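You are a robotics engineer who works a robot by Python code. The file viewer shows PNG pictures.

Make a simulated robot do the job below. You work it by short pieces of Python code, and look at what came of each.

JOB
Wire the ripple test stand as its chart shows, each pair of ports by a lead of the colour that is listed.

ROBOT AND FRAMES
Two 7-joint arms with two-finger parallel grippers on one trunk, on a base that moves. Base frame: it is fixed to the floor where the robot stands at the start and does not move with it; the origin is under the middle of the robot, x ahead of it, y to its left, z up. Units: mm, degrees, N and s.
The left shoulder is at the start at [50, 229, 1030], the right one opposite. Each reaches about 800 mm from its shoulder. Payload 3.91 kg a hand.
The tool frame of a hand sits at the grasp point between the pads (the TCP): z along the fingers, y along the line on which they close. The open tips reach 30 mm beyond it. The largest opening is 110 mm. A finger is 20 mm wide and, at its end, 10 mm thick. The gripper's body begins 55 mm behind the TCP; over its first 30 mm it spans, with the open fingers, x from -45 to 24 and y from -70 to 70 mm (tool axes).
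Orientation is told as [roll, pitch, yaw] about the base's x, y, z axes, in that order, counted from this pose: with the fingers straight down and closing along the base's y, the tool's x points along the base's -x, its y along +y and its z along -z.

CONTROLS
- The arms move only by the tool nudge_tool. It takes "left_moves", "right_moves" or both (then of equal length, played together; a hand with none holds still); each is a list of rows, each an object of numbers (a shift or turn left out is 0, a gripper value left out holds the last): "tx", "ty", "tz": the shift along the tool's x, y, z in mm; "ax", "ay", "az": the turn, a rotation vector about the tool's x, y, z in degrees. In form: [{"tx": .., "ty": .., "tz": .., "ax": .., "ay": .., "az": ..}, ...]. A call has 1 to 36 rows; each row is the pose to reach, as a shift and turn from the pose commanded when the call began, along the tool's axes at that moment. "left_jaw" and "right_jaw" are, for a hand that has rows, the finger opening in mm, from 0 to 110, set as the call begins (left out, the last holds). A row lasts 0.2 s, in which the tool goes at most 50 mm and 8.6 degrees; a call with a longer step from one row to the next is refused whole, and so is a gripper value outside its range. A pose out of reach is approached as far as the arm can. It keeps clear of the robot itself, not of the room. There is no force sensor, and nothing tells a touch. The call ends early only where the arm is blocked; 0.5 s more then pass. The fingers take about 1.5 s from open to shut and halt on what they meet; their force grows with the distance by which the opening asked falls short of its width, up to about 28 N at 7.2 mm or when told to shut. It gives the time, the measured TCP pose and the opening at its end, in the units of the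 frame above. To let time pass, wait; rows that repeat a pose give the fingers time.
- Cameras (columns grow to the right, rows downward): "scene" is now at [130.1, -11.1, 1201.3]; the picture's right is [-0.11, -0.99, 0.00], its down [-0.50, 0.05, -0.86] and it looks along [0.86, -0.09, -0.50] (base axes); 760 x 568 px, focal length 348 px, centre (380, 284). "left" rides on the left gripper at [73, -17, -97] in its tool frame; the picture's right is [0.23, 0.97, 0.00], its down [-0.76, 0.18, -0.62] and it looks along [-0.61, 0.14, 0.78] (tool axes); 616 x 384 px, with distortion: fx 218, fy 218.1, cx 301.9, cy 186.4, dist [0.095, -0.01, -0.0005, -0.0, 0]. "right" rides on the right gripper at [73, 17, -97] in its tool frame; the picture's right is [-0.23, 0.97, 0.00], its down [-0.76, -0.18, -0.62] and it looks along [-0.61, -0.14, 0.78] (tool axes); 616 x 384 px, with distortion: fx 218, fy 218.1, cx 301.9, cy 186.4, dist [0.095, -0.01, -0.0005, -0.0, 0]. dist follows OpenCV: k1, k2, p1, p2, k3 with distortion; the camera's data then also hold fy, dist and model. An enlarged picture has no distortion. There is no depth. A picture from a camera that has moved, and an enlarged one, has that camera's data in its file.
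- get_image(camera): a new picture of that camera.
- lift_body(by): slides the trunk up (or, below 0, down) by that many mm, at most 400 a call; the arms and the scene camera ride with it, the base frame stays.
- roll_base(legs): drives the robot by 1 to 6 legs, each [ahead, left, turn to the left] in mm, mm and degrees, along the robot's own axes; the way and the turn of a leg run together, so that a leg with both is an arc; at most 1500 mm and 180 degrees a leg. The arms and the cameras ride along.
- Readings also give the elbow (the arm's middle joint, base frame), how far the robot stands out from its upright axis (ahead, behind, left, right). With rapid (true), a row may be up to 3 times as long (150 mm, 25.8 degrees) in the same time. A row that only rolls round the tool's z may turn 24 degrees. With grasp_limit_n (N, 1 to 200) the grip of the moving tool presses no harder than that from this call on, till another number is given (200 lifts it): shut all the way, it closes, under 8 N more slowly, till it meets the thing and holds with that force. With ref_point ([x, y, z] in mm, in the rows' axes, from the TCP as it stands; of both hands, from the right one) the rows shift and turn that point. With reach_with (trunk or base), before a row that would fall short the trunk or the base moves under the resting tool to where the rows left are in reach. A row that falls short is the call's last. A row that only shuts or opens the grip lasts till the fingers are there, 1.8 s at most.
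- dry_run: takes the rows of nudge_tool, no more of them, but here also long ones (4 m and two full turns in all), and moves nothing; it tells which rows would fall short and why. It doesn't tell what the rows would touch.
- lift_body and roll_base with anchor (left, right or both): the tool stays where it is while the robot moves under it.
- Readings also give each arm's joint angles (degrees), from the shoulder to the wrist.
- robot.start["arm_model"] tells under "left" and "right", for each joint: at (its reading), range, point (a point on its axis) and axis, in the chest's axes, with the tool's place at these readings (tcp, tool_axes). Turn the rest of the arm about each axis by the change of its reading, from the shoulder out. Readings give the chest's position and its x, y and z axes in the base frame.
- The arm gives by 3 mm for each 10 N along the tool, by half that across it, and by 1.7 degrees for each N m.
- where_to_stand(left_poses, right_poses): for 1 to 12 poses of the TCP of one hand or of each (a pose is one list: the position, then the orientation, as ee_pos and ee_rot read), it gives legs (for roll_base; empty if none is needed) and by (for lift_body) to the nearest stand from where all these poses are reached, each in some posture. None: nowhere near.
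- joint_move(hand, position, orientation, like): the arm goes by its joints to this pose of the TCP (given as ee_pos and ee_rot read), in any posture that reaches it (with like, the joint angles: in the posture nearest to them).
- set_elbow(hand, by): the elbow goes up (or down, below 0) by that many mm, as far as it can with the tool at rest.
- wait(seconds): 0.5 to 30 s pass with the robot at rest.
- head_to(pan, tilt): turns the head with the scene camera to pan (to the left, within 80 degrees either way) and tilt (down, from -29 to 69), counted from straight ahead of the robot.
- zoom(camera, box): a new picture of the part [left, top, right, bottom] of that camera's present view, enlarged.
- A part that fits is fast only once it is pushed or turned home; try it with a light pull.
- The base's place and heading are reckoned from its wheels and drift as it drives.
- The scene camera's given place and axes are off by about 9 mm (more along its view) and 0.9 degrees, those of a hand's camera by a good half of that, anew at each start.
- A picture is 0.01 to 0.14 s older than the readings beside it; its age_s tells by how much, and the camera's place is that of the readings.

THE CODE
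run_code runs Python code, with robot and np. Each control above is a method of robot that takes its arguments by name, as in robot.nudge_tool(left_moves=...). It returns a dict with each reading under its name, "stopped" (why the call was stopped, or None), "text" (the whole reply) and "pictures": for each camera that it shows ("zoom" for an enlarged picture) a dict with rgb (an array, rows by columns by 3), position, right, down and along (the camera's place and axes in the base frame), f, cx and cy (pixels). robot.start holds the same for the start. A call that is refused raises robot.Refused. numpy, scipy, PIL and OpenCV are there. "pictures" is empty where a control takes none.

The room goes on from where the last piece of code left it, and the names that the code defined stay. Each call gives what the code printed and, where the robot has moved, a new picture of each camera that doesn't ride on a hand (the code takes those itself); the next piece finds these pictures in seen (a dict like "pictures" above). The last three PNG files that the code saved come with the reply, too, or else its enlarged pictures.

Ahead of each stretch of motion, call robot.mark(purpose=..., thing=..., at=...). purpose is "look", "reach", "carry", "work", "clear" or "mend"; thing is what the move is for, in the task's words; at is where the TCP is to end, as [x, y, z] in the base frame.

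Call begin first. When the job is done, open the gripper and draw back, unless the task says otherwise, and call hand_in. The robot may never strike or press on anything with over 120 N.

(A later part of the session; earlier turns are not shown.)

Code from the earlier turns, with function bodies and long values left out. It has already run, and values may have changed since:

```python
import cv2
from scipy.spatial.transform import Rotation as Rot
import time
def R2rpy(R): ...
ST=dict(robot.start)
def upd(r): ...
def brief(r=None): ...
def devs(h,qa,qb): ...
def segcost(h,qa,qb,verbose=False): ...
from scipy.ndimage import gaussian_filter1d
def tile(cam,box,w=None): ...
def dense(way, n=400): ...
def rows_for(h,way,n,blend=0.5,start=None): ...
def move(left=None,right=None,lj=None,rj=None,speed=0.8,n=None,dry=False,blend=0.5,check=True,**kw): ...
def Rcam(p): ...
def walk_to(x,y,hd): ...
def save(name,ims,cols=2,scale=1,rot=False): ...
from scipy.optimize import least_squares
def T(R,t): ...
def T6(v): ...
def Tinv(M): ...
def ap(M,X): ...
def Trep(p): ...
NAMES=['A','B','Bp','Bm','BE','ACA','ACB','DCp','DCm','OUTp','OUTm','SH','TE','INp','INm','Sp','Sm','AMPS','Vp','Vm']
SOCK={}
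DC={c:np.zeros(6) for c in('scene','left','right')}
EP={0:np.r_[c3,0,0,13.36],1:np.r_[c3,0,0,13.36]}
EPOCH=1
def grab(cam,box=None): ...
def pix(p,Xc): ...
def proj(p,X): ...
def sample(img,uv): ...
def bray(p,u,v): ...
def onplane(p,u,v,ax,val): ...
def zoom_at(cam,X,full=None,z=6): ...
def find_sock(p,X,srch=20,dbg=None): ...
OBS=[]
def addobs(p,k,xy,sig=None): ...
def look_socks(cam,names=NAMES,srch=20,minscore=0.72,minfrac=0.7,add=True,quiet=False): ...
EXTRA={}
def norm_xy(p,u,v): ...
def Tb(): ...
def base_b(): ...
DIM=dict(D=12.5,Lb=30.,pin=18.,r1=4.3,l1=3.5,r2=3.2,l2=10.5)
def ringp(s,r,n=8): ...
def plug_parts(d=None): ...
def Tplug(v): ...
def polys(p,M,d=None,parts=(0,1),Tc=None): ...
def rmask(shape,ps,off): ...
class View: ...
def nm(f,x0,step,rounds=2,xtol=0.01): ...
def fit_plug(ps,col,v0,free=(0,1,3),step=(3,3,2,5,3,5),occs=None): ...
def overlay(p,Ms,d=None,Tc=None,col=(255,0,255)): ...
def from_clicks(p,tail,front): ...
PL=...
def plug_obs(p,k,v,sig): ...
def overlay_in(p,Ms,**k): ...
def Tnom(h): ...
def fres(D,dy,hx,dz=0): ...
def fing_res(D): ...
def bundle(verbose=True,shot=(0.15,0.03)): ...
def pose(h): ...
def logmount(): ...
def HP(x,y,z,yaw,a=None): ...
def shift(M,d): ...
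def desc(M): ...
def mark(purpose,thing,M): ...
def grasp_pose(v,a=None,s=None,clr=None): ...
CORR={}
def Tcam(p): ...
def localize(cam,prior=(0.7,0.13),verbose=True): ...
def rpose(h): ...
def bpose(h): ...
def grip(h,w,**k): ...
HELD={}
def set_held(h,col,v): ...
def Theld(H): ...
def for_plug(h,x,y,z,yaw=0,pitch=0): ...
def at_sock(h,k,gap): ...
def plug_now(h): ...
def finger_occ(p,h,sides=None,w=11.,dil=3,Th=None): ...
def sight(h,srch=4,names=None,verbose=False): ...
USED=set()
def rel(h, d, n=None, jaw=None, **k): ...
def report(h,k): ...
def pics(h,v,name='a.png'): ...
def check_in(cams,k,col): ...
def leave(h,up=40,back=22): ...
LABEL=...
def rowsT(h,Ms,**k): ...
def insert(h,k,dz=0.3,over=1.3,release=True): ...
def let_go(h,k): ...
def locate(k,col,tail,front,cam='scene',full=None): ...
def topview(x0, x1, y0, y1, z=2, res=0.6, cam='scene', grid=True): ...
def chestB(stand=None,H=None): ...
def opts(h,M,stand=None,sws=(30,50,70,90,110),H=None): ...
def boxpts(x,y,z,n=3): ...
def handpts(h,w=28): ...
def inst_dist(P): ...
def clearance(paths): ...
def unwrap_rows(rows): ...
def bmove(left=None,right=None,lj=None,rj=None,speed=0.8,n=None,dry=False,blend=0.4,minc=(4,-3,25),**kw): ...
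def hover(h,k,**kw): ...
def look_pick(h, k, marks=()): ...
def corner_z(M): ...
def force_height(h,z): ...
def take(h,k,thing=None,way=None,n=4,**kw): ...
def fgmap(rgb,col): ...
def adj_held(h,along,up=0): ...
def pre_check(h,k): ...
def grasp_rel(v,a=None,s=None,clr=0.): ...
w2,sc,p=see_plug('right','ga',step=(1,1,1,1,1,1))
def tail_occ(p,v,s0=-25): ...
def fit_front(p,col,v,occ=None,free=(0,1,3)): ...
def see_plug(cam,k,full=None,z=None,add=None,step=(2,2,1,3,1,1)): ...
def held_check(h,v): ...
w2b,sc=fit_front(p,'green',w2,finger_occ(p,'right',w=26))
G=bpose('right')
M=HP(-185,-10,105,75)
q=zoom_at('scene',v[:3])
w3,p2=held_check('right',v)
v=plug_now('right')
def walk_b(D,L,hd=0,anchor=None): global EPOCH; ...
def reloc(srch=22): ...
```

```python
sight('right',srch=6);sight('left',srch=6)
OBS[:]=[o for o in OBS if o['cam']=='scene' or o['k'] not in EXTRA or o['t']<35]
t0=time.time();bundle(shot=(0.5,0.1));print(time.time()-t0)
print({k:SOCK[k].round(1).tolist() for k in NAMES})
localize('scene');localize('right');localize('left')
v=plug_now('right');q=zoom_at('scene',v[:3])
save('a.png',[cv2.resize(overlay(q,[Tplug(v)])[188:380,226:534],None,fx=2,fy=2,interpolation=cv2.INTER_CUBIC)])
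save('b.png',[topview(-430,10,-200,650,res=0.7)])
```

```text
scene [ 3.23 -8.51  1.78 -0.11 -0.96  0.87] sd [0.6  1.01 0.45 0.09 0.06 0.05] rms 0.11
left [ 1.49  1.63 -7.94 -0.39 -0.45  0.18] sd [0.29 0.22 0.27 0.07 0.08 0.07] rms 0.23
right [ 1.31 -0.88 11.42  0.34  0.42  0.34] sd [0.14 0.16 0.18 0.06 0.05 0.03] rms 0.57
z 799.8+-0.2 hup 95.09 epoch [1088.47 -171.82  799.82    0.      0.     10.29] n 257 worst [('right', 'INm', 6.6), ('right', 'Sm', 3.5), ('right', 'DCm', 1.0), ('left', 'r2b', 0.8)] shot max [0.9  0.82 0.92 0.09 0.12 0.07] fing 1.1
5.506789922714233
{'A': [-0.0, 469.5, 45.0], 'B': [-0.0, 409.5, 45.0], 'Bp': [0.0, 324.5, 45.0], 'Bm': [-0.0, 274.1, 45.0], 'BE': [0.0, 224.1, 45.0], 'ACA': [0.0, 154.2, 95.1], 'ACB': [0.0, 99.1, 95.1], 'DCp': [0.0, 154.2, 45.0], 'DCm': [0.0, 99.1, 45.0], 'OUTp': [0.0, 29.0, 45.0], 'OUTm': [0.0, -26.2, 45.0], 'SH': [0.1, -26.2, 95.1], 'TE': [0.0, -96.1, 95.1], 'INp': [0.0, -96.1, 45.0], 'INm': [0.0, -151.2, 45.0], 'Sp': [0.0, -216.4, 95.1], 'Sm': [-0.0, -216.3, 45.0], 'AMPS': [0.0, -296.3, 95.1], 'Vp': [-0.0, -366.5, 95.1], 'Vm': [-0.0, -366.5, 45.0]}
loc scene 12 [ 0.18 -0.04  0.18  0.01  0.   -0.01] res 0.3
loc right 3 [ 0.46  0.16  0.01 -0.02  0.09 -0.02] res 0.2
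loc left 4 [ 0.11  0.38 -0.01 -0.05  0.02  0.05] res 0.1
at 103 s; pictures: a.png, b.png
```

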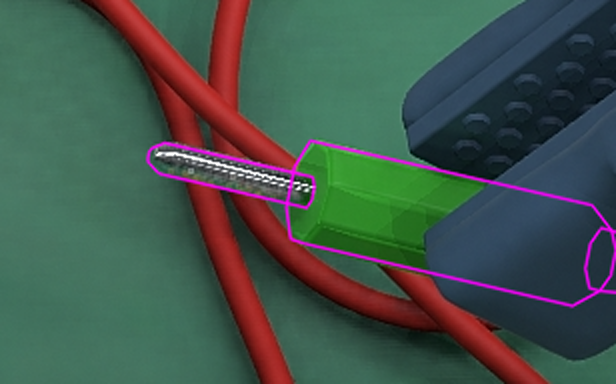

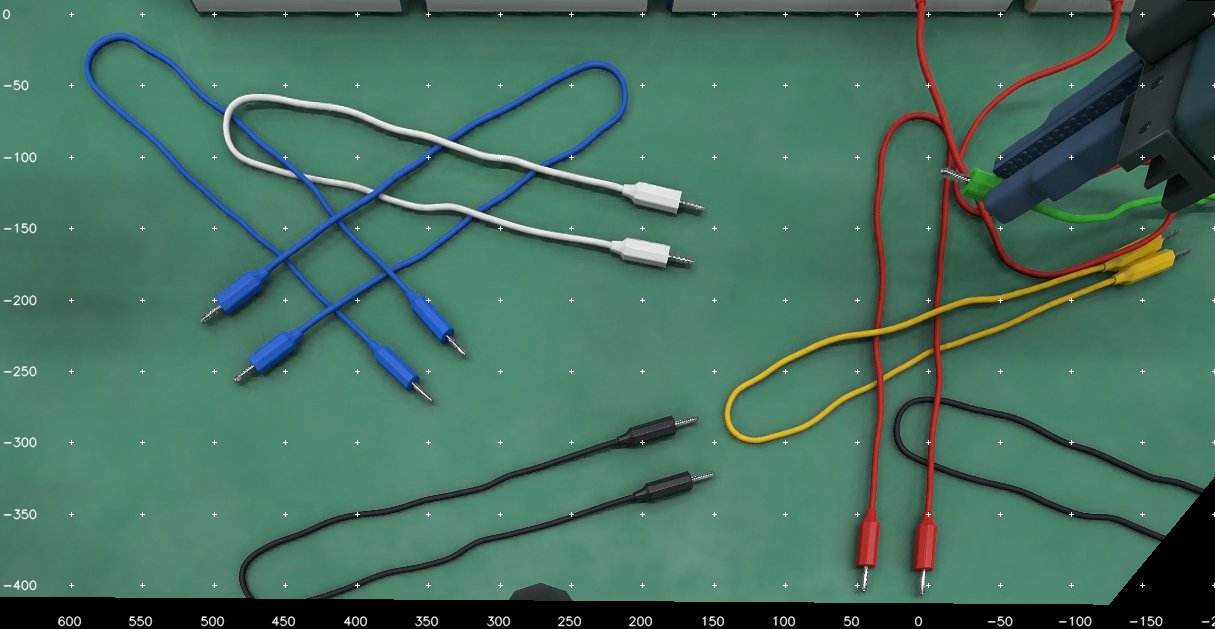

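```python
PRE=for_plug('right',-24,SOCK['BE'][1],45,0,1.5)
mark('carry','green lead to BIAS SUPPLY EARTH',at_sock('right','BE',0))
bmove(right=[HP(-135,130,105,35,20),shift(PRE,[-30,-5,10]),PRE],speed=0.55,blend=0.4)
v,w=pre_check('right','BE')
```

```text
n 19 clear {'inst': 29, 'table': 43, 'hands': 240} 
  right err [ 0.3 -0.1 -1.6] 0.1 deg w 11.0 q [ 82  15 -88  76  66 -79  63] chest 1108.6
BE plug-sock [-24.55  -0.02  -0.59] ang [-0.05  1.51  0.03] w 11.0 ['Bp', 'Bm', 'DCp', 'DCm', 'OUTm']
in hand: shift [0.   0.22] 0.80
at 107 s; pictures: scene, a.png
```

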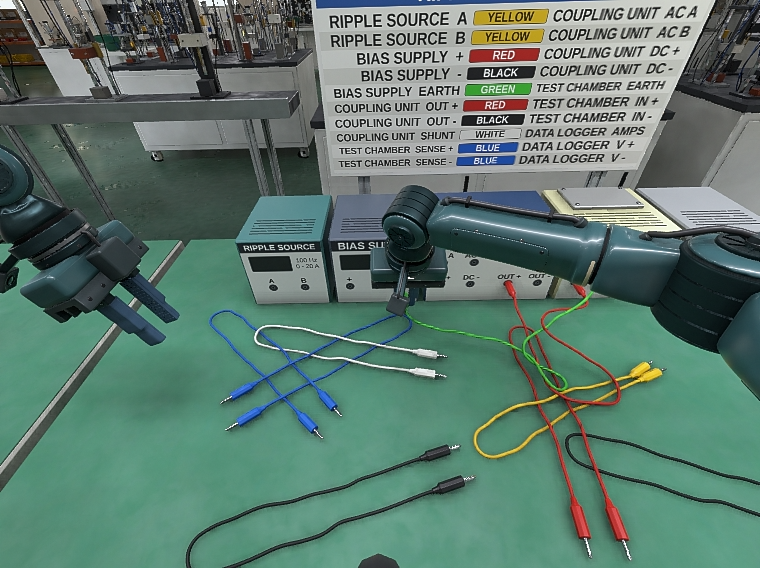

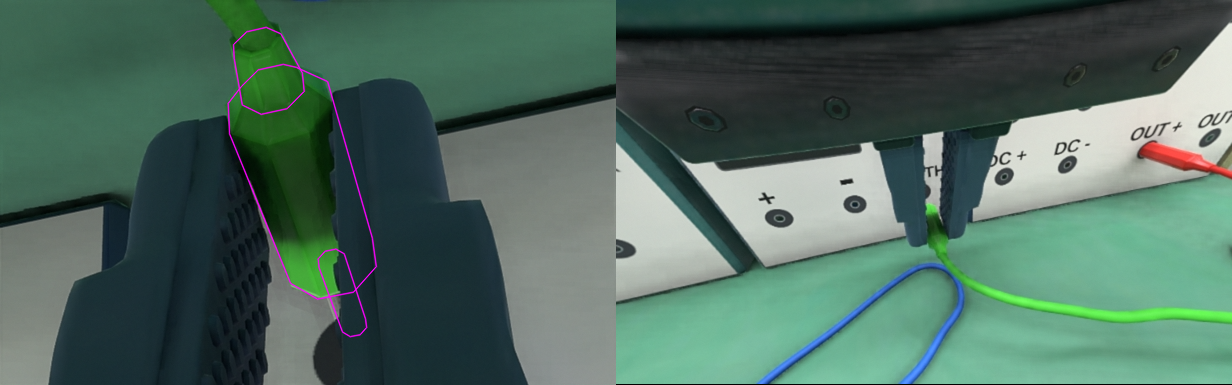

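```python
def at_sock(h,k,gap):
    s=SOCK[k];pt=HELD[h].get('pitch',0.);return for_plug(h,s[0]-gap,s[1],s[2]-14*np.radians(pt),0,pt)
HELD['right']['pitch']=1.5
print(clearance(dict(right=[at_sock('right','BE',5),at_sock('right','BE',0)],left=[bpose('left')])))
ok=insert('right','BE',dz=0.2)
```

```text
{'inst': np.float64(5.456790301869081), 'table': np.float64(42.15387779366768), 'hands': np.float64(245.64818689736754)}
BE plug-sock [-11.85   0.66  -0.22] ang [0.03 1.23 0.03] w 11.0 ['Bp', 'Bm', 'DCp', 'DCm']
in hand: shift [0.52 0.24] 0.81
BE plug-sock [-1.54  0.91  0.24] ang [-0.    0.69 -0.05] w 10.9 ['Bp', 'Bm', 'DCp', 'DCm']
in hand: shift [0.7 0.1] 0.85
width 26.0
right BE in socket: gap 1.3 lat 0.2 score 0.93
at 110 s; pictures: scene, a.png
```

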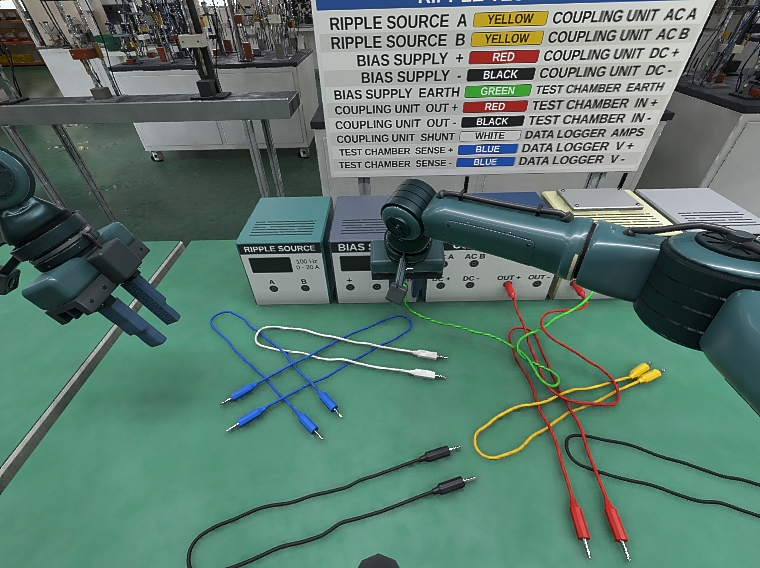

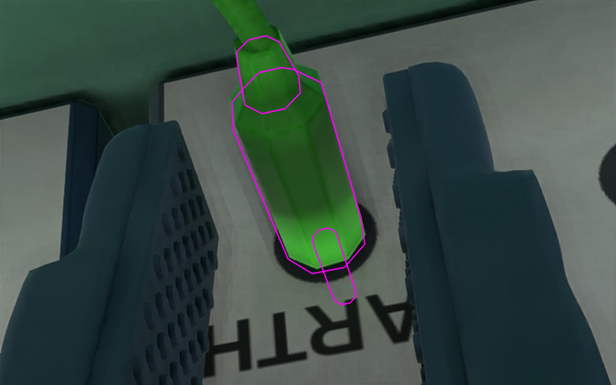

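```python
print(desc(bpose('right')),clearance(dict(right=[bpose('right')]*2,left=[bpose('left')])))
sight('left');sight('scene')
v0=np.r_[SOCK['BE'],0,0,0]
a=zoom_at('left',SOCK['BE']+[-10,0,20]);b=zoom_at('scene',SOCK['BE']+[0,0,40])
save('a.png',[np.ascontiguousarray(np.rot90(overlay(a,[Tplug(v0)]),2)),b['rgb'][60:444,72:688]])
print([(o['k'],o['t'],o['mm'].round(1)) for o in OBS if o.get('res',0)>2])
```

```text
(-30.9 224.4 74.9 | -0.1 -19.2 -0.0) {'inst': np.float64(6.519761045747256), 'table': np.float64(43.25438096990548), 'hands': np.float64(246.57793798640978)}
[('INm', 52.3, array([-0.5,  0.6])), ('Sm', 52.3, array([ 0.2, -0.4]))]
at 110 s; pictures: a.png
```

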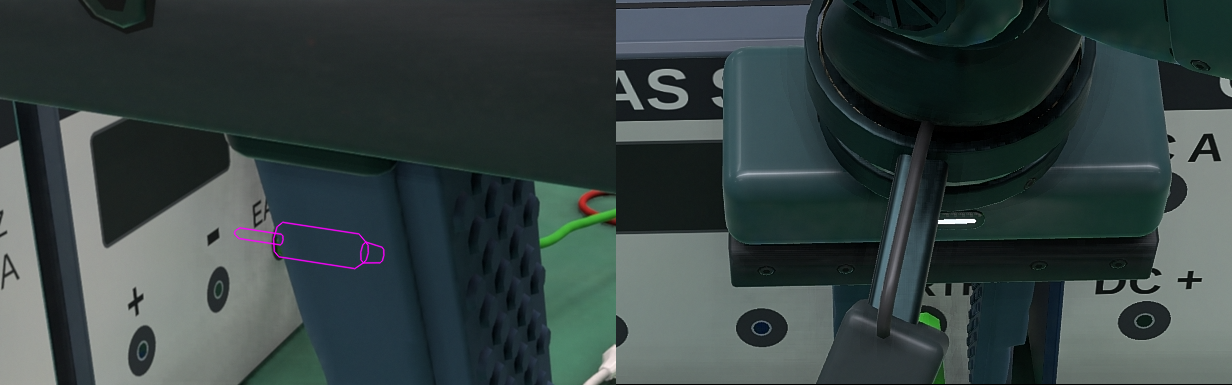

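```python
mark('mend','green plug not quite home in BIAS SUPPLY EARTH',bpose('right'))
sight('right');v=np.r_[SOCK['BE']-[1.5,0,0],0,0,0];G=grasp_rel(v,a=23,s=-19,clr=-1.5)
rowsT('right',[G,G]);sight('right')
p=zoom_at('right',SOCK['BE']-[12,0,0],z=4.5);w,sc=fit_front(p,'green',v,finger_occ(p,'right',w=26),free=(0,1));print(w,sc)
set_held('right','green',w);grip('right',0);v=report('right','BE');held_check('right',v)
rel('right',[4.8,0,0],n=3)
v=report('right','BE');held_check('right',v)
let_go('right','BE')
```

```text
[ -0.43 224.29  45.01   0.     0.     0.  ] 0.892776941758002
held right {'col': 'green', 'x': -20.06, 'z': 34.32, 'a': 23.07, 'y': 0.0, 'yaw': 0.0}
right width 11.0 None
BE plug-sock [-0.53  0.14 -0.08] ang [-0.03 -0.01 -0.15] w 11.0 ['Bp', 'Bm', 'DCp', 'DCm']
in hand: shift [0.71 0.21] 0.86
BE plug-sock [0.66 0.39 0.06] ang [-0.02 -0.46 -0.21] w 10.9 ['Bp', 'Bm', 'DCp', 'DCm']
in hand: shift [0.49 0.01] 0.87
width 26.0
right BE in socket: gap -0.3 lat 0.1 score 0.89
at 114 s; pictures: scene, a.png
```

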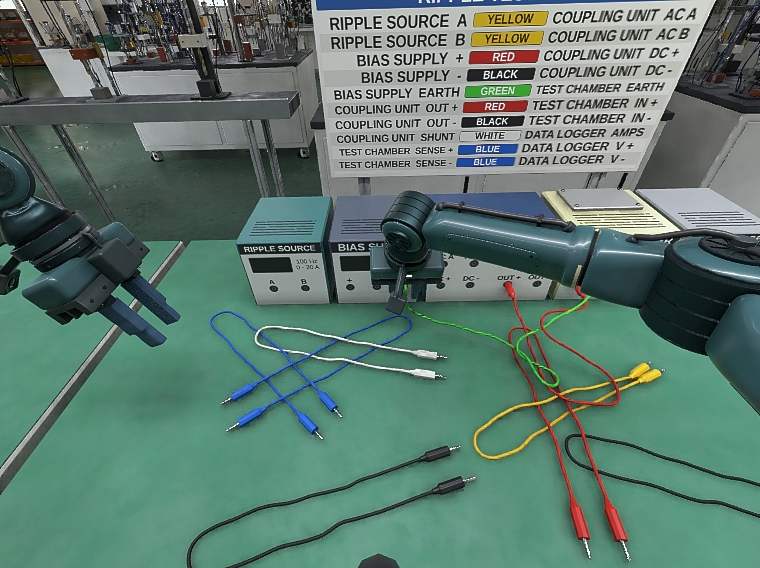

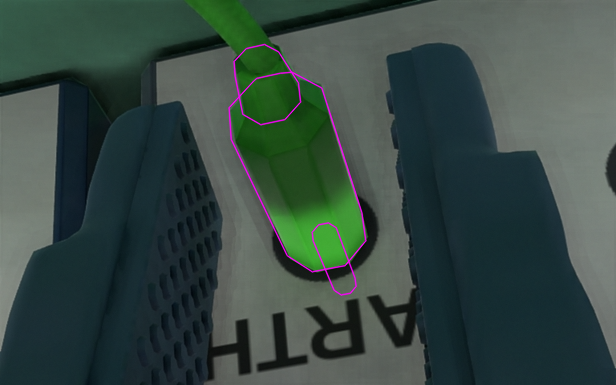

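```python
save('a.png',[topview(-290,-10,150,610,res=0.38,grid=True)])
Sf=grab('scene');sight('scene')
ims=[locate('b2a','blue',(252,386),(232,398)),locate('b2b','blue',(263,410),(238,424)),locate('b1a','blue',(320,393),(336,410)),locate('b1b','blue',(299,414),(316,432)),
locate('w1','white',(413,353),(437,356)),locate('w2','white',(411,373),(435,375)),locate('k1a','black',(422,458),(449,450)),locate('k1b','black',(434,491),(464,481)),locate('r1a','red',(574,500),(584,538)),locate('r1b','red',(608,503),(622,539))]
save('b.png',[x[82:302,158:458] for x in ims],cols=4)
```

```text
b2a [-206.85  493.39    6.    127.55] 0.99
b2b [-248.4   470.42    6.    127.  ] 0.98
b1a [-227.13  336.49    6.   -137.97] 0.92
b1b [-259.9   360.5     6.   -133.76] 0.92
w1 [-134.62  175.59    6.   -103.57] 0.87
w2 [-172.21  183.46    6.   -101.13] 0.83
k1a [-289.09  180.33    6.    -72.96] 0.52
k1b [-327.    168.99    6.    -71.34] 0.59
r1a [-387.13   46.07    6.    174.45] 0.95
r1b [-389.21    6.19    6.    175.43] 0.96
at 114 s; pictures: a.png, b.png
```

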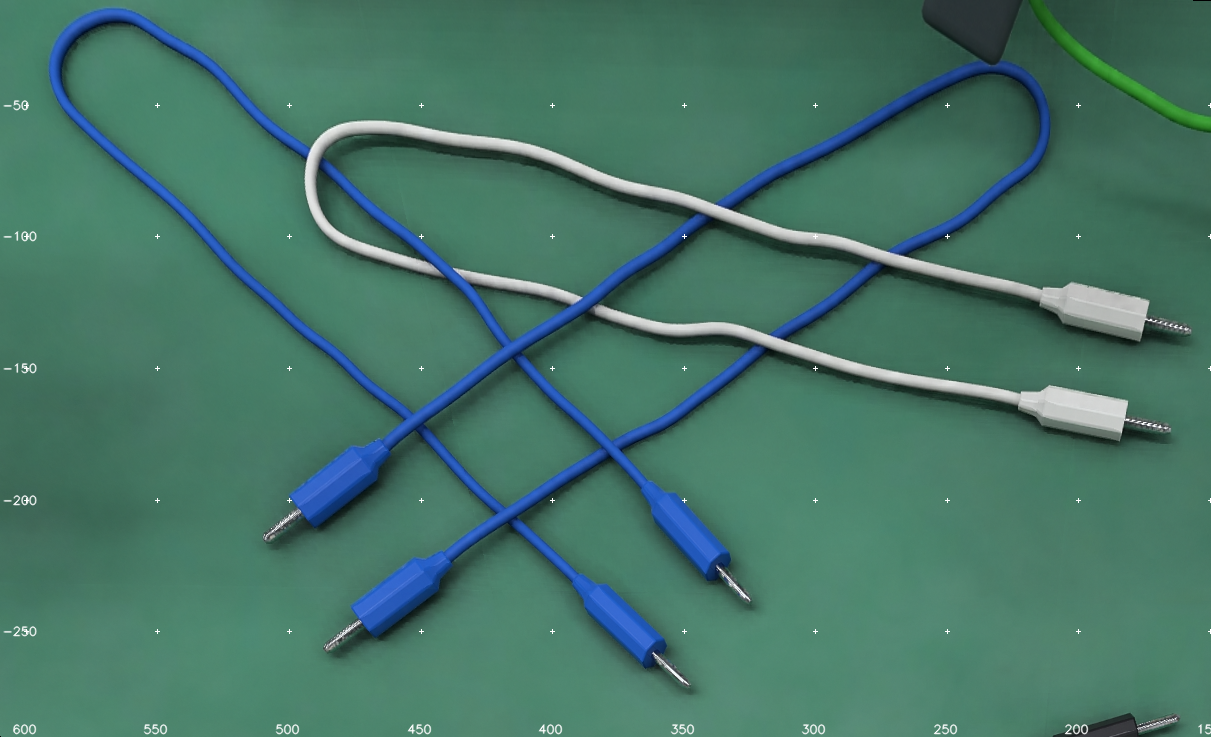

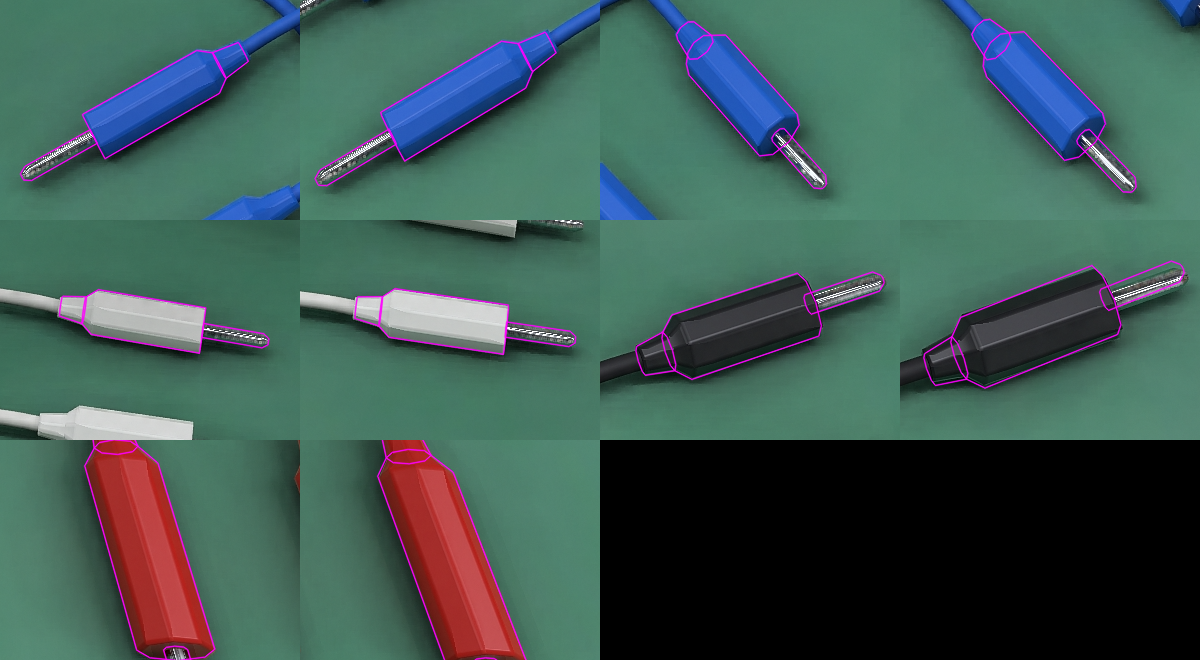

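```python
def insert(h,k,dz=0.3,over=2.3,release=True):
    col=HELD[h]['col'];mark('work','%s plug into %s'%(col,LABEL[k]),at_sock(h,k,0))
    v=plug_now(h);w,_=held_check(h,v);b=(w-v)[0]
    g=-(v[0]-SOCK[k][0]);gs=[(g+20.5)/2,20.5,18,14.5,11]
    rowsT(h,[shift(at_sock(h,k,x),[0,0,dz]) for x in gs])
    v=report(h,k);e=v[:3]-SOCK[k];w,p=held_check(h,v)
    if e[0]<-14.6 or abs((w-v)[0]-b)>1.8: print('NOT ENTERED?');save('a.png',[overlay(p,[Tplug(v)])]);return False
    rel(h,[-e[0]+over,0,0],n=4)
    v=report(h,k);e2=v[:3]-SOCK[k];w,p=held_check(h,v);load=over-e2[0];print('extra give %.1f'%load)
    if e2[0]+(w-v)[0]<-1.6: print('NOT HOME?');save('a.png',[overlay(p,[Tplug(v)])]);return False
    if release: let_go(h,k)
    return True
def check_in(cams,k,col):
    out=[]
    for cam in cams:
        v0=np.r_[SOCK[k],0,0,0];full=grab(cam);p=zoom_at(cam,SOCK[k]-[12,0,0],full,z=6 if cam=='scene' else 4.5)
        if p is None: continue
        v,sc=fit_front(p,col,v0,None if cam=='scene' else finger_occ(p,cam,w=ST[cam+'_width']),free=(0,1));print(cam,k,'in socket: gap %.1f lat %.1f score %.2f'%(-(v-v0)[0],(v-v0)[1],sc))
        im=overlay(p,[Tplug(v0)]);out.append(im if cam!='scene' else im[100:484,72:688])
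    return out
def report(h,k):
    s=sight(h);v=plug_now(h)
    O=[o for o in OBS if o['cam']==h and o['t']==ST['t']];A=Tinv(Tcam(grab(h)));mm=[]
    for o in O:
        Xc=ap(A,SOCK[o['k']] if o['k'] in SOCK else EXTRA[o['k']]);mm.append(np.linalg.norm(Xc[:2]-o['xy']*Xc[2]))
    print(k,'plug-sock',v[:3]-SOCK[k],'ang',v[3:],'w',ST[h+'_width'],s,'max res %.2f'%max(mm or [99]));return v
PL['k2a']=('black',np.array([-366.9,-286.4,6,-109,0,0.]))
H=hover('right','k2a');mark('reach','black lead',grasp_pose(PL['k2a'][1]))
bmove(right=[leave('right',50,28),HP(-150,120,170,-20),HP(-300,-170,130,-85),shift(H,[4,10,18]),H],rj=26,speed=0.8)
upd(robot.head_to(pan=-30,tilt=42))
sight('scene',srch=6,verbose=True)
ims=check_in(['scene'],'BE','green')+check_in(['scene'],'TE','green')+check_in(['scene'],'INp','red')+check_in(['scene'],'OUTp','red')
save('b.png',[x[92:292,158:458] for x in ims],cols=4)
w,sc,p=look_pick('right','k2a')
f=((fgmap(p['rgb'],'black')+1)*127).astype(np.uint8)
save('a.png',[overlay(p,[Tplug(w)]),np.dstack([f]*3)])
```

```text
n 21 clear {'inst': 17, 'table': 29, 'hands': 242} 
  right err [-0.8 -3.  -1. ] 0.6 deg w 26.0 q [ 70  99 -86 119  68 -88 131] chest 1106.3
loc scene 16 [ 0.03 -0.15  0.37  0.01 -0.01  0.01] res 0.3
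scene BE in socket: gap -0.8 lat 0.3 score 0.98
scene TE in socket: gap -0.7 lat 0.0 score 0.97
scene INp in socket: gap -1.0 lat 0.0 score 0.97
scene OUTp in socket: gap -1.2 lat -0.1 score 0.97
k2a seen [-370.09 -287.49    6.   -111.21] moved [-3.19 -1.09 -2.21] 0.86 []
at 120 s; pictures: scene, b.png, a.png
```

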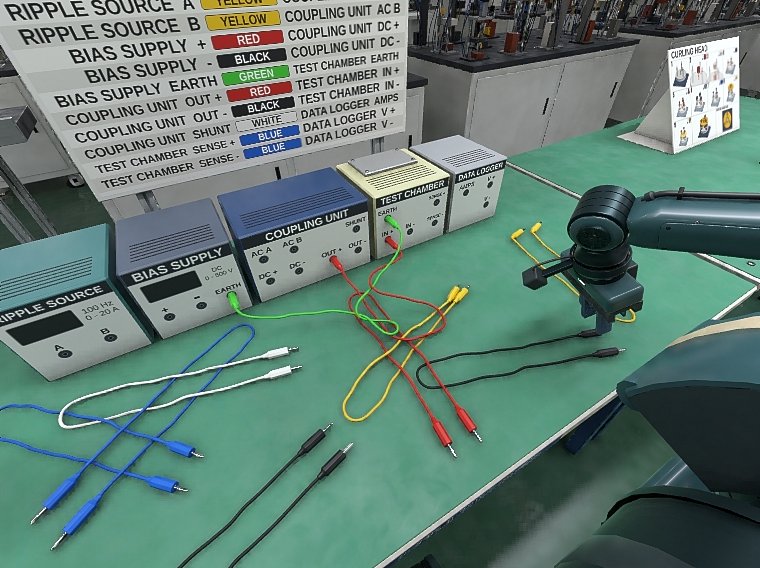

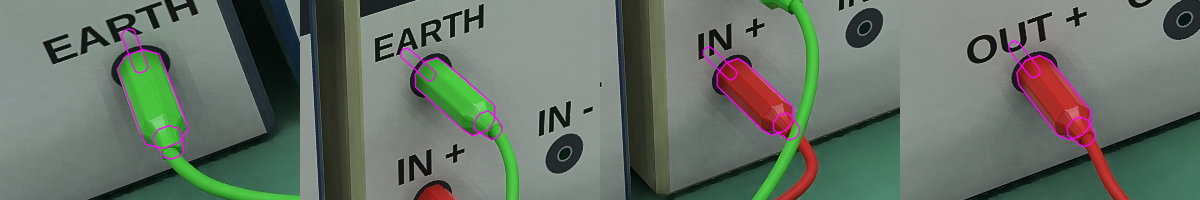

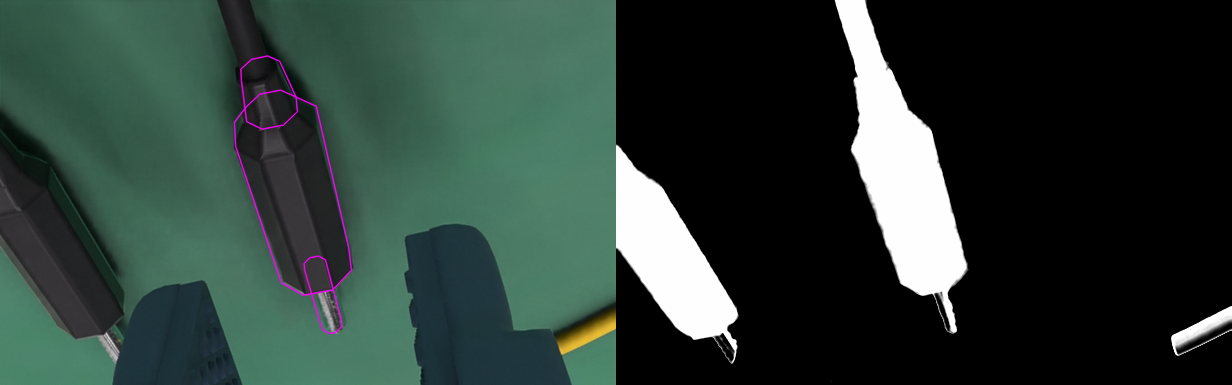

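```python
def take(h,k,thing=None,way=None,n=4,**kw):
    col,w=PL[k];G=grasp_pose(w,clr=-0.9,**kw);mark('reach',thing or col+' lead',G)
    bmove(**{h:(way or [])+[G]},n=n,blend=0.08)
    dz=force_height(h,-0.25);w2,sc,p=see_plug(h,k,step=(1,1,1,1,1,1));D=Tinv(Tplug(w2))@bpose(h)@T(np.eye(3),[0,0,30])
    print('height corr %.1f; pad centre in plug frame'%dz,D[:3,3],'yaw off %.1f'%((R2rpy(bpose(h)[:3,:3])[2]-w2[3]+180)%360-180),'%.2f'%sc)
    if sc<0.6 or abs(D[1,3])>3.5: save('a.png',[overlay(p,[Tplug(w2)])]);raise RuntimeError('plug not as expected')
    set_held(h,col,w2);grip(h,0)
    v=plug_now(h);w3,p2=held_check(h,v)
    save('a.png',[overlay(p,[Tplug(w2)]),overlay(p2,[Tplug(v)])])
    if not 10<ST[h+'_width']<12.5: raise RuntimeError('odd width')
PL['k2a'][1][3]=-110.
take('right','k2a')
```

```text
n 4 clear {'inst': 268, 'table': -1, 'hands': 651} 
  right err [0.7 1.  1. ] 0.4 deg w 26.0 q [ 67  98 -89 118  66 -85 135] chest 1106.4
height corr -0.4; pad centre in plug frame [-16.91  -1.16  -2.44] yaw off 4.9 0.59
Traceback (most recent call last):
  File "code75", line 13, in <module>
    take('right','k2a')
    ~~~~^^^^^^^^^^^^^^^
  File "code75", line 7, in take
    if sc<0.6 or abs(D[1,3])>3.5: save('a.png',[overlay(p,[Tplug(w2)])]);raise RuntimeError('plug not as expected')
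                                                                         ^^^^^^^^^^^^^^^^^^^^^^^^^^^^^^^^^^^^^^^^^^
RuntimeError: plug not as expected
at 121 s; pictures: scene, a.png
```

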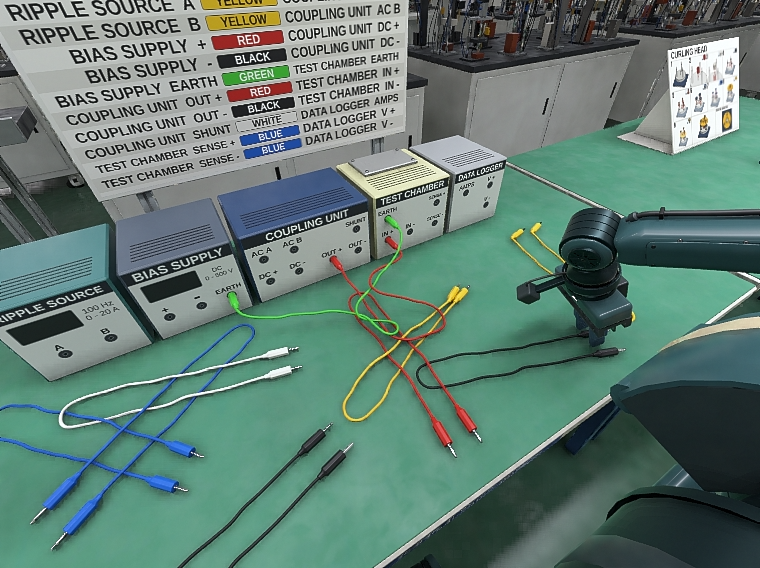

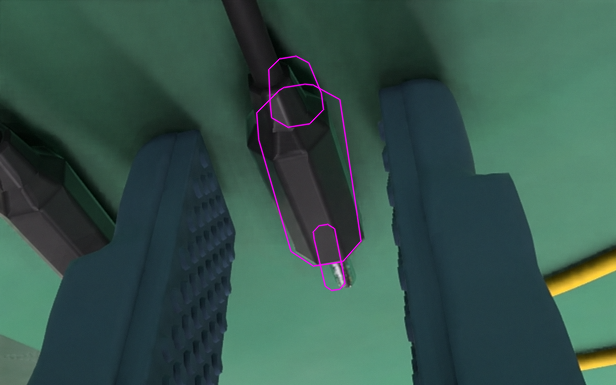

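```python
_fg=fgmap
def fgmap(rgb,col):
    if col!='black': return _fg(rgb,col)
    I=cv2.GaussianBlur(rgb.astype(np.float32),(0,0),1.0);R,G,B=I[...,0],I[...,1],I[...,2];S=R+G+B
    return np.clip(np.minimum(np.minimum(np.minimum((19-(G-R))/6,(20-(B-R))/6),(14-(R-G))/6),(330-S)/60),-1,1)
w2,sc,p=see_plug('right','k2a',step=(1,1,1,1,1,1));print(w2,sc)
print([p['rgb'][y,x].tolist() for x,y in[(345,180),(335,140),(268,190),(240,150),(365,170),(310,200),(400,200)]])
f=((fgmap(p['rgb'],'black')+1)*127).astype(np.uint8)
save('a.png',[overlay(p,[Tplug(w2)]),np.dstack([f]*3)])
```

```text
[-368.91 -285.61    6.   -111.59    0.      0.  ] 0.8570650744727379
[[29, 49, 40], [38, 74, 57], [53, 75, 67], [52, 80, 68], [60, 93, 79], [57, 55, 58], [33, 56, 65]]
at 121 s; pictures: a.png
```

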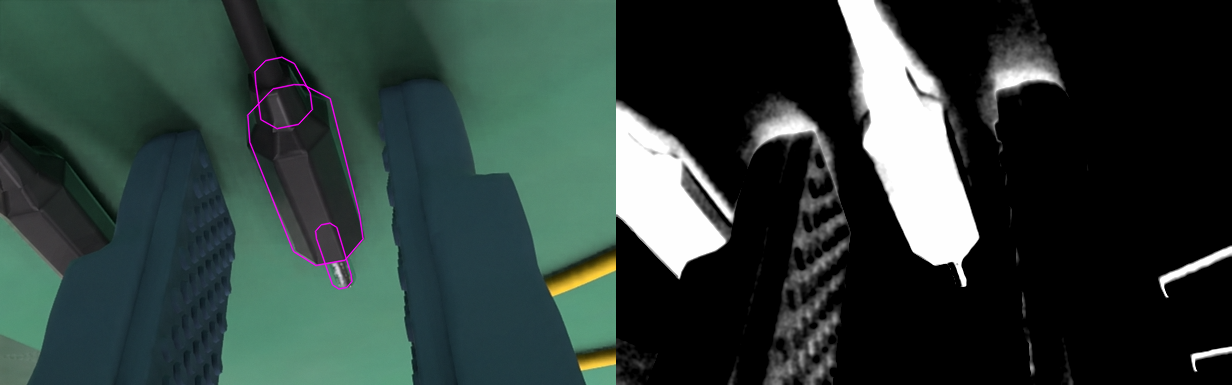

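```python
set_held('right','black',w2);grip('right',0);v=plug_now('right');held_check('right',v)
def carry_to(h,k,way,drop=55,speed=0.7,**kw):
    PRE=at_sock(h,k,24);mark('carry','%s lead to %s'%(HELD[h]['col'],LABEL[k]),at_sock(h,k,0))
    bmove(**{h:list(way)+[shift(PRE,[-14,0,drop]),shift(PRE,[-5,0,8]),PRE]},speed=speed,blend=0.3,**kw)
    return pre_check(h,k)
G=bpose('right')
v,w=carry_to('right','OUTm',[shift(G,[0,0,60]),HP(-270,-180,190,-75),HP(-150,-60,185,-20)])
```

```text
held right {'col': 'black', 'x': -16.43, 'z': 34.12, 'a': 22.37, 'y': 0.0, 'yaw': 0.0}
right width 11.1 None
in hand: shift [ 0.5  -0.03] 0.96
n 24 clear {'inst': 31, 'table': 13, 'hands': 486} 
  right err [-2.5 -0.6  0.4] 0.2 deg w 11.1 q [ 72  50 -76  89  65 -72  39] chest 1110.0
OUTm plug-sock [-25.29  -1.15   0.94] ang [ 0.07  0.23 -0.03] w 11.1 ['DCm', 'INm', 'Sm'] max res 0.03
in hand: shift [-0.61 -5.3 ] 0.81
at 127 s; pictures: scene, a.png
```

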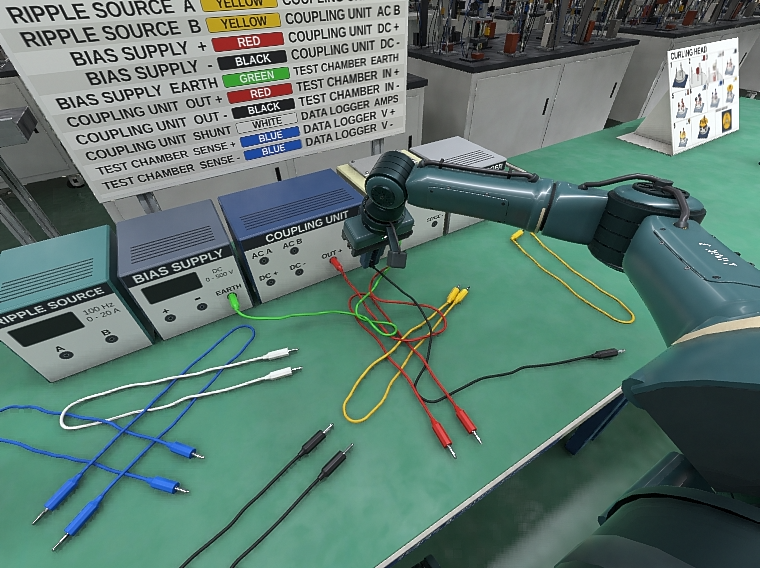

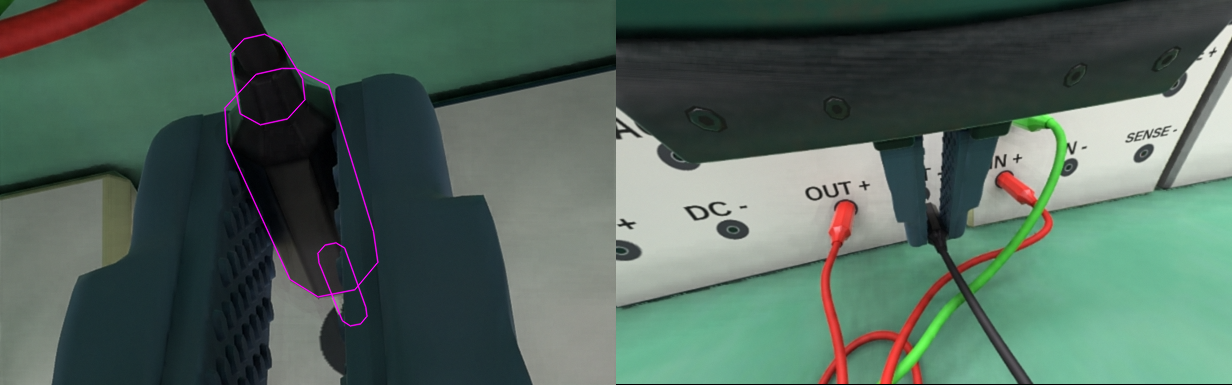

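```python
def front_edge(p,v,occ=None,rng=4.):
    # shift along the axis that puts the barrel's upper front edges on the strongest picture edge
    I=cv2.GaussianBlur(np.sqrt(p['rgb'].astype(np.float32)),(0,0),0.9);rb=DIM['D']/2/np.cos(np.pi/8);V=ringp(0,rb);A=Tinv(Tcam(p))@Tplug(v);cam=Tinv(A)[:3,3]
    pts=[];nr=[]
    for i in range(8):
        a,b=V[i],V[(i+1)%8];n=(a+b)/np.linalg.norm(a+b)
        if n@(cam-a)/np.linalg.norm(cam-a)>0.2: pts+=[a+(b-a)*t for t in np.linspace(.12,.88,12)]
    pts=np.array(pts);S=np.arange(-rng,rng,0.1);ok=np.ones(len(pts),bool)
    if occ is not None:
        for s in(-rng,0,rng): ok&=np.nan_to_num(sample(occ,pix(p,ap(A,pts+[s,0,0]))),nan=1)<.5
    pts=pts[ok]
    C=np.array([[sample(I[...,c],pix(p,ap(A,pts+[s,0,0]))) for c in range(3)] for s in S]);g=np.linalg.norm(np.nanmean(np.gradient(C,axis=0),axis=2),axis=1)
    g=gaussian_filter1d(g,2)*np.exp(-(S/6)**2);i=g.argmax();return S[i],g[i]/np.median(g),len(pts)
def held_check(h,v):
    p=zoom_at(h,ap(Tplug(v),[-15,0,0]),z=5);s,q,n=front_edge(p,v,finger_occ(p,h));w=v.copy();w[:3]+=Tplug(v)[:3,0]*s
    print('in hand: front edge %.1f (contrast %.1f, %d pts)'%(s,q,n));return w,p
def check_in(cams,k,col):
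    out=[]
    for cam in cams:
        v0=np.r_[SOCK[k],0,0,0];full=grab(cam);p=zoom_at(cam,SOCK[k]-[12,0,0],full,z=6 if cam=='scene' else 4.5)
        if p is None: continue
        occ=None if cam=='scene' else finger_occ(p,cam,w=ST[cam+'_width'])
        v,sc=fit_front(p,col,v0,occ,free=(0,1));s,q,n=front_edge(p,v0,occ,rng=2.)
        print(cam,k,'in socket: gap %.1f lat %.1f score %.2f; edge gap %.1f (%.1f)'%(-(v-v0)[0],(v-v0)[1],sc,-s,q))
        im=overlay(p,[Tplug(v0)]);out.append(im if cam!='scene' else im[100:484,72:688])
    return out
ok=insert('right','OUTm')
```

```text
in hand: front edge 0.3 (contrast 44.6, 12 pts)
OUTm plug-sock [-12.01   0.26   0.5 ] ang [ 0.24 -0.05  0.11] w 11.1 ['ACB', 'DCm', 'Sp', 'Sm'] max res 0.06
in hand: front edge 1.2 (contrast 29.0, 12 pts)
OUTm plug-sock [-1.36  0.31  0.53] ang [ 0.12 -0.46  0.01] w 11.1 ['ACB', 'DCm', 'INm', 'Sp', 'Sm'] max res 0.04
in hand: front edge -1.1 (contrast 2.1, 12 pts)
extra give 3.7
NOT HOME?
at 129 s; pictures: scene, a.png
```

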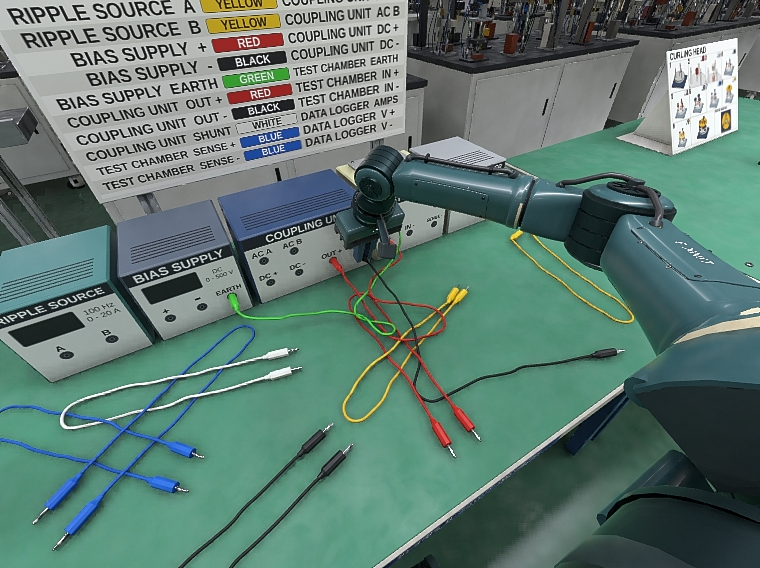

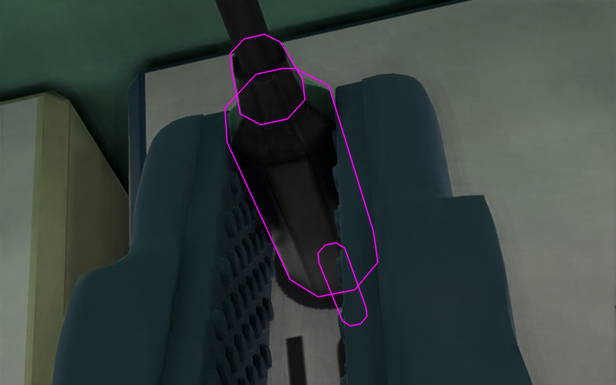

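```python
def bright(p,g=0.55): return dict(p,rgb=(255*(p['rgb']/255.)**g).astype(np.uint8))
def crop2(im,w=308,h=192):
    H,W=im.shape[:2];return cv2.resize(im[H//2-h//2:H//2+h//2,W//2-w//2:W//2+w//2],(616,384),interpolation=cv2.INTER_CUBIC)
sight('scene');v0=np.r_[SOCK['OUTm'],0,0,0]
a=bright(zoom_at('scene',SOCK['OUTm']));b=bright(zoom_at('right',SOCK['OUTm']))
save('a.png',[crop2(a['rgb']),crop2(overlay(a,[Tplug(v0)])),crop2(b['rgb']),crop2(overlay(b,[Tplug(v0)]))])
```

```text
at 129 s; pictures: a.png
```

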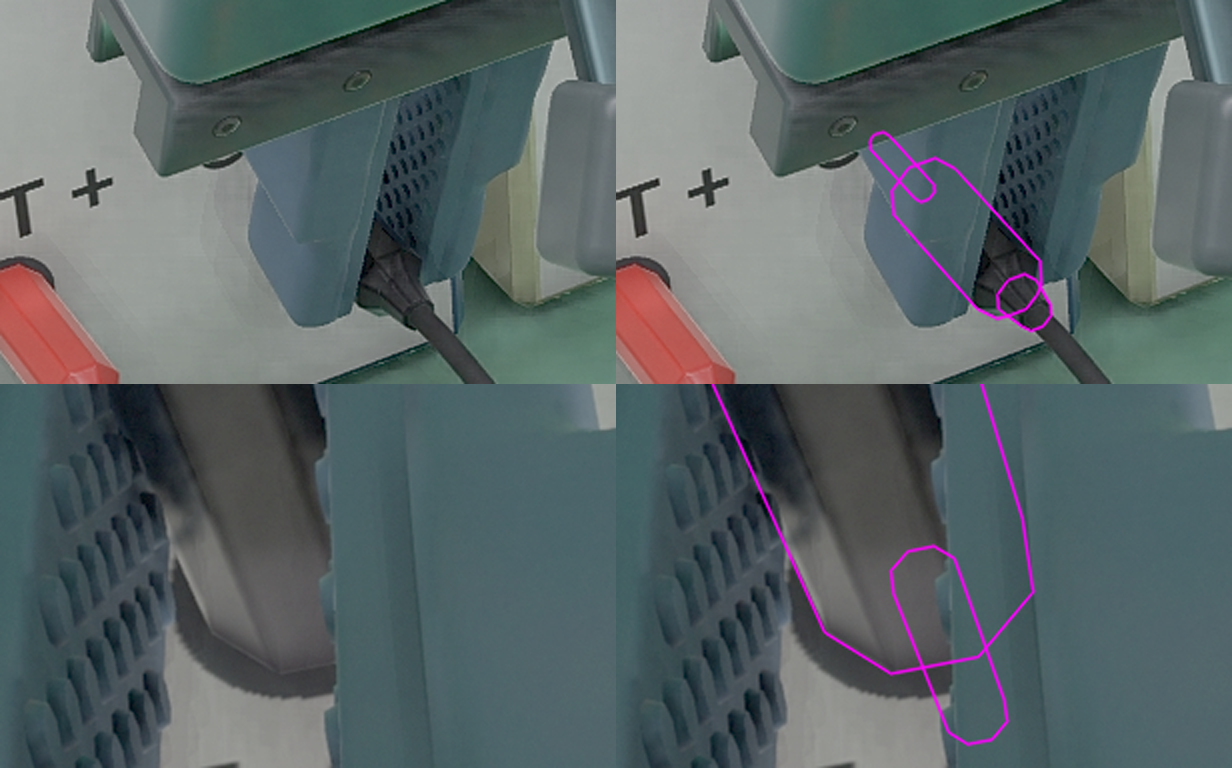

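```python
def held_check(h,v):
    p=zoom_at(h,ap(Tplug(v),[-15,0,0]),z=5);s,q,n=front_edge(p,v,finger_occ(p,h));w=v.copy()
    if q>6: w[:3]+=Tplug(v)[:3,0]*s
    print('in hand: front edge %.1f (contrast %.1f)'%(s,q));return w,p
let_go('right','OUTm')
Sf=grab('scene');sight('scene');im=locate('k2b','black',(592,354),(617,352))
H=hover('right','k2b');mark('reach','black lead',grasp_pose(PL['k2b'][1]))
bmove(right=[leave('right',60,22),HP(-170,-80,175,-25),HP(-340,-200,120,-90),shift(H,[4,8,18]),H],speed=0.8)
w,sc,p=look_pick('right','k2b')
save('a.png',[overlay(p,[Tplug(w)]),crop2(bright(dict(rgb=check_in(['scene'],'OUTm','black')[0]))['rgb'])])
```

```text
width 25.9
right OUTm in socket: gap -28.1 lat 0.9 score 0.52; edge gap 1.9 (1.5)
k2b [-406.4  -272.58    6.   -107.74] 0.89
n 20 clear {'inst': 12, 'table': 29, 'hands': 490} 
  right err [ 1.   2.5 -0.5] 0.3 deg w 25.9 q [ 70 106 -89 128  66 -86 134] chest 1108.2
k2b seen [-404.04 -270.8     6.   -110.16] moved [ 2.36  1.78 -2.42] 0.94 []
scene OUTm in socket: gap -3.3 lat 0.3 score 0.97; edge gap -1.9 (13.9)
at 135 s; pictures: scene, a.png
```

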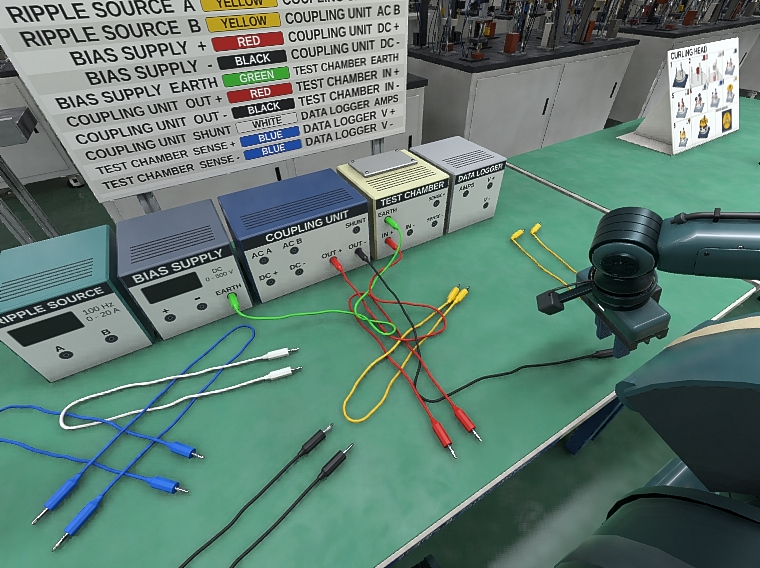

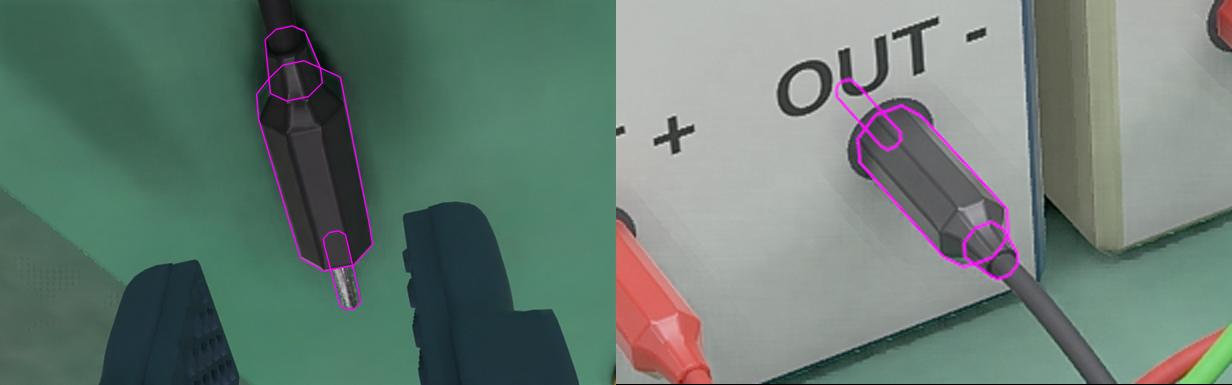

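```python
take('right','k2b')
G=bpose('right')
v,w=carry_to('right','INm',[shift(G,[3,0,60]),HP(-290,-190,175,-65),HP(-150,-150,180,-15)])
```

```text
n 4 clear {'inst': 301, 'table': -1, 'hands': 639} 
  right err [-1.3  0.6  0.8] 0.6 deg w 25.8 q [ 67 103 -92 125  64 -84 139] chest 1108.2
height corr -0.2; pad centre in plug frame [-18.24  -0.41  -2.44] yaw off 1.1 0.86
held right {'col': 'black', 'x': -17.8, 'z': 34.69, 'a': 22.38, 'y': 0.0, 'yaw': 0.0}
right width 11.2 None
in hand: front edge -0.2 (contrast 34.8)
n 24 clear {'inst': 33, 'table': 14, 'hands': 571} 
  right err [-2.8 -1.5 -0.3] 0.2 deg w 11.2 q [ 71  60 -73  79  73 -67  19] chest 1106.0
INm plug-sock [-25.82  -2.21  -0.4 ] ang [-0.11  0.09 -0.02] w 11.2 ['Sm', 'Vp', 'Vm'] max res 0.05
in hand: front edge 0.2 (contrast 32.2)
at 143 s; pictures: scene, a.png
```

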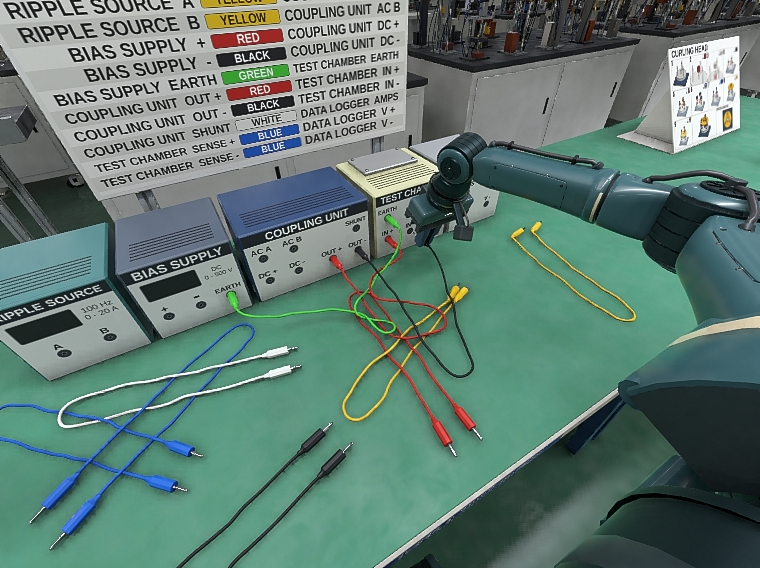

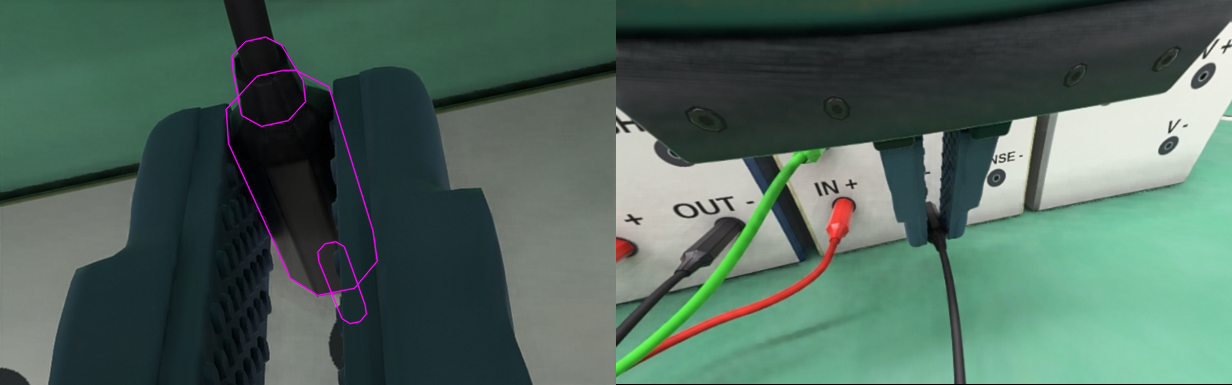

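```python
ok=insert('right','INm',dz=0.45)
if ok: save('a.png',[bright(dict(rgb=check_in(['right'],'INm','black')[0]))['rgb']])
```

```text
in hand: front edge 0.2 (contrast 32.2)
INm plug-sock [-12.81   0.04   0.44] ang [ 0.15 -0.24  0.04] w 11.2 ['Sm', 'Vm'] max res 0.05
in hand: front edge 1.1 (contrast 50.2)
INm plug-sock [-1.35 -0.05  0.67] ang [ 0.11 -0.82  0.06] w 11.2 ['SH', 'Sm', 'Vm'] max res 0.02
in hand: front edge 0.5 (contrast 1.9)
extra give 3.7
width 25.9
right INm in socket: gap -31.2 lat 1.4 score 0.64; edge gap -0.3 (2.2)
right INm in socket: gap -32.0 lat 1.3 score 0.66; edge gap -0.3 (2.1)
at 147 s; pictures: scene, a.png
```

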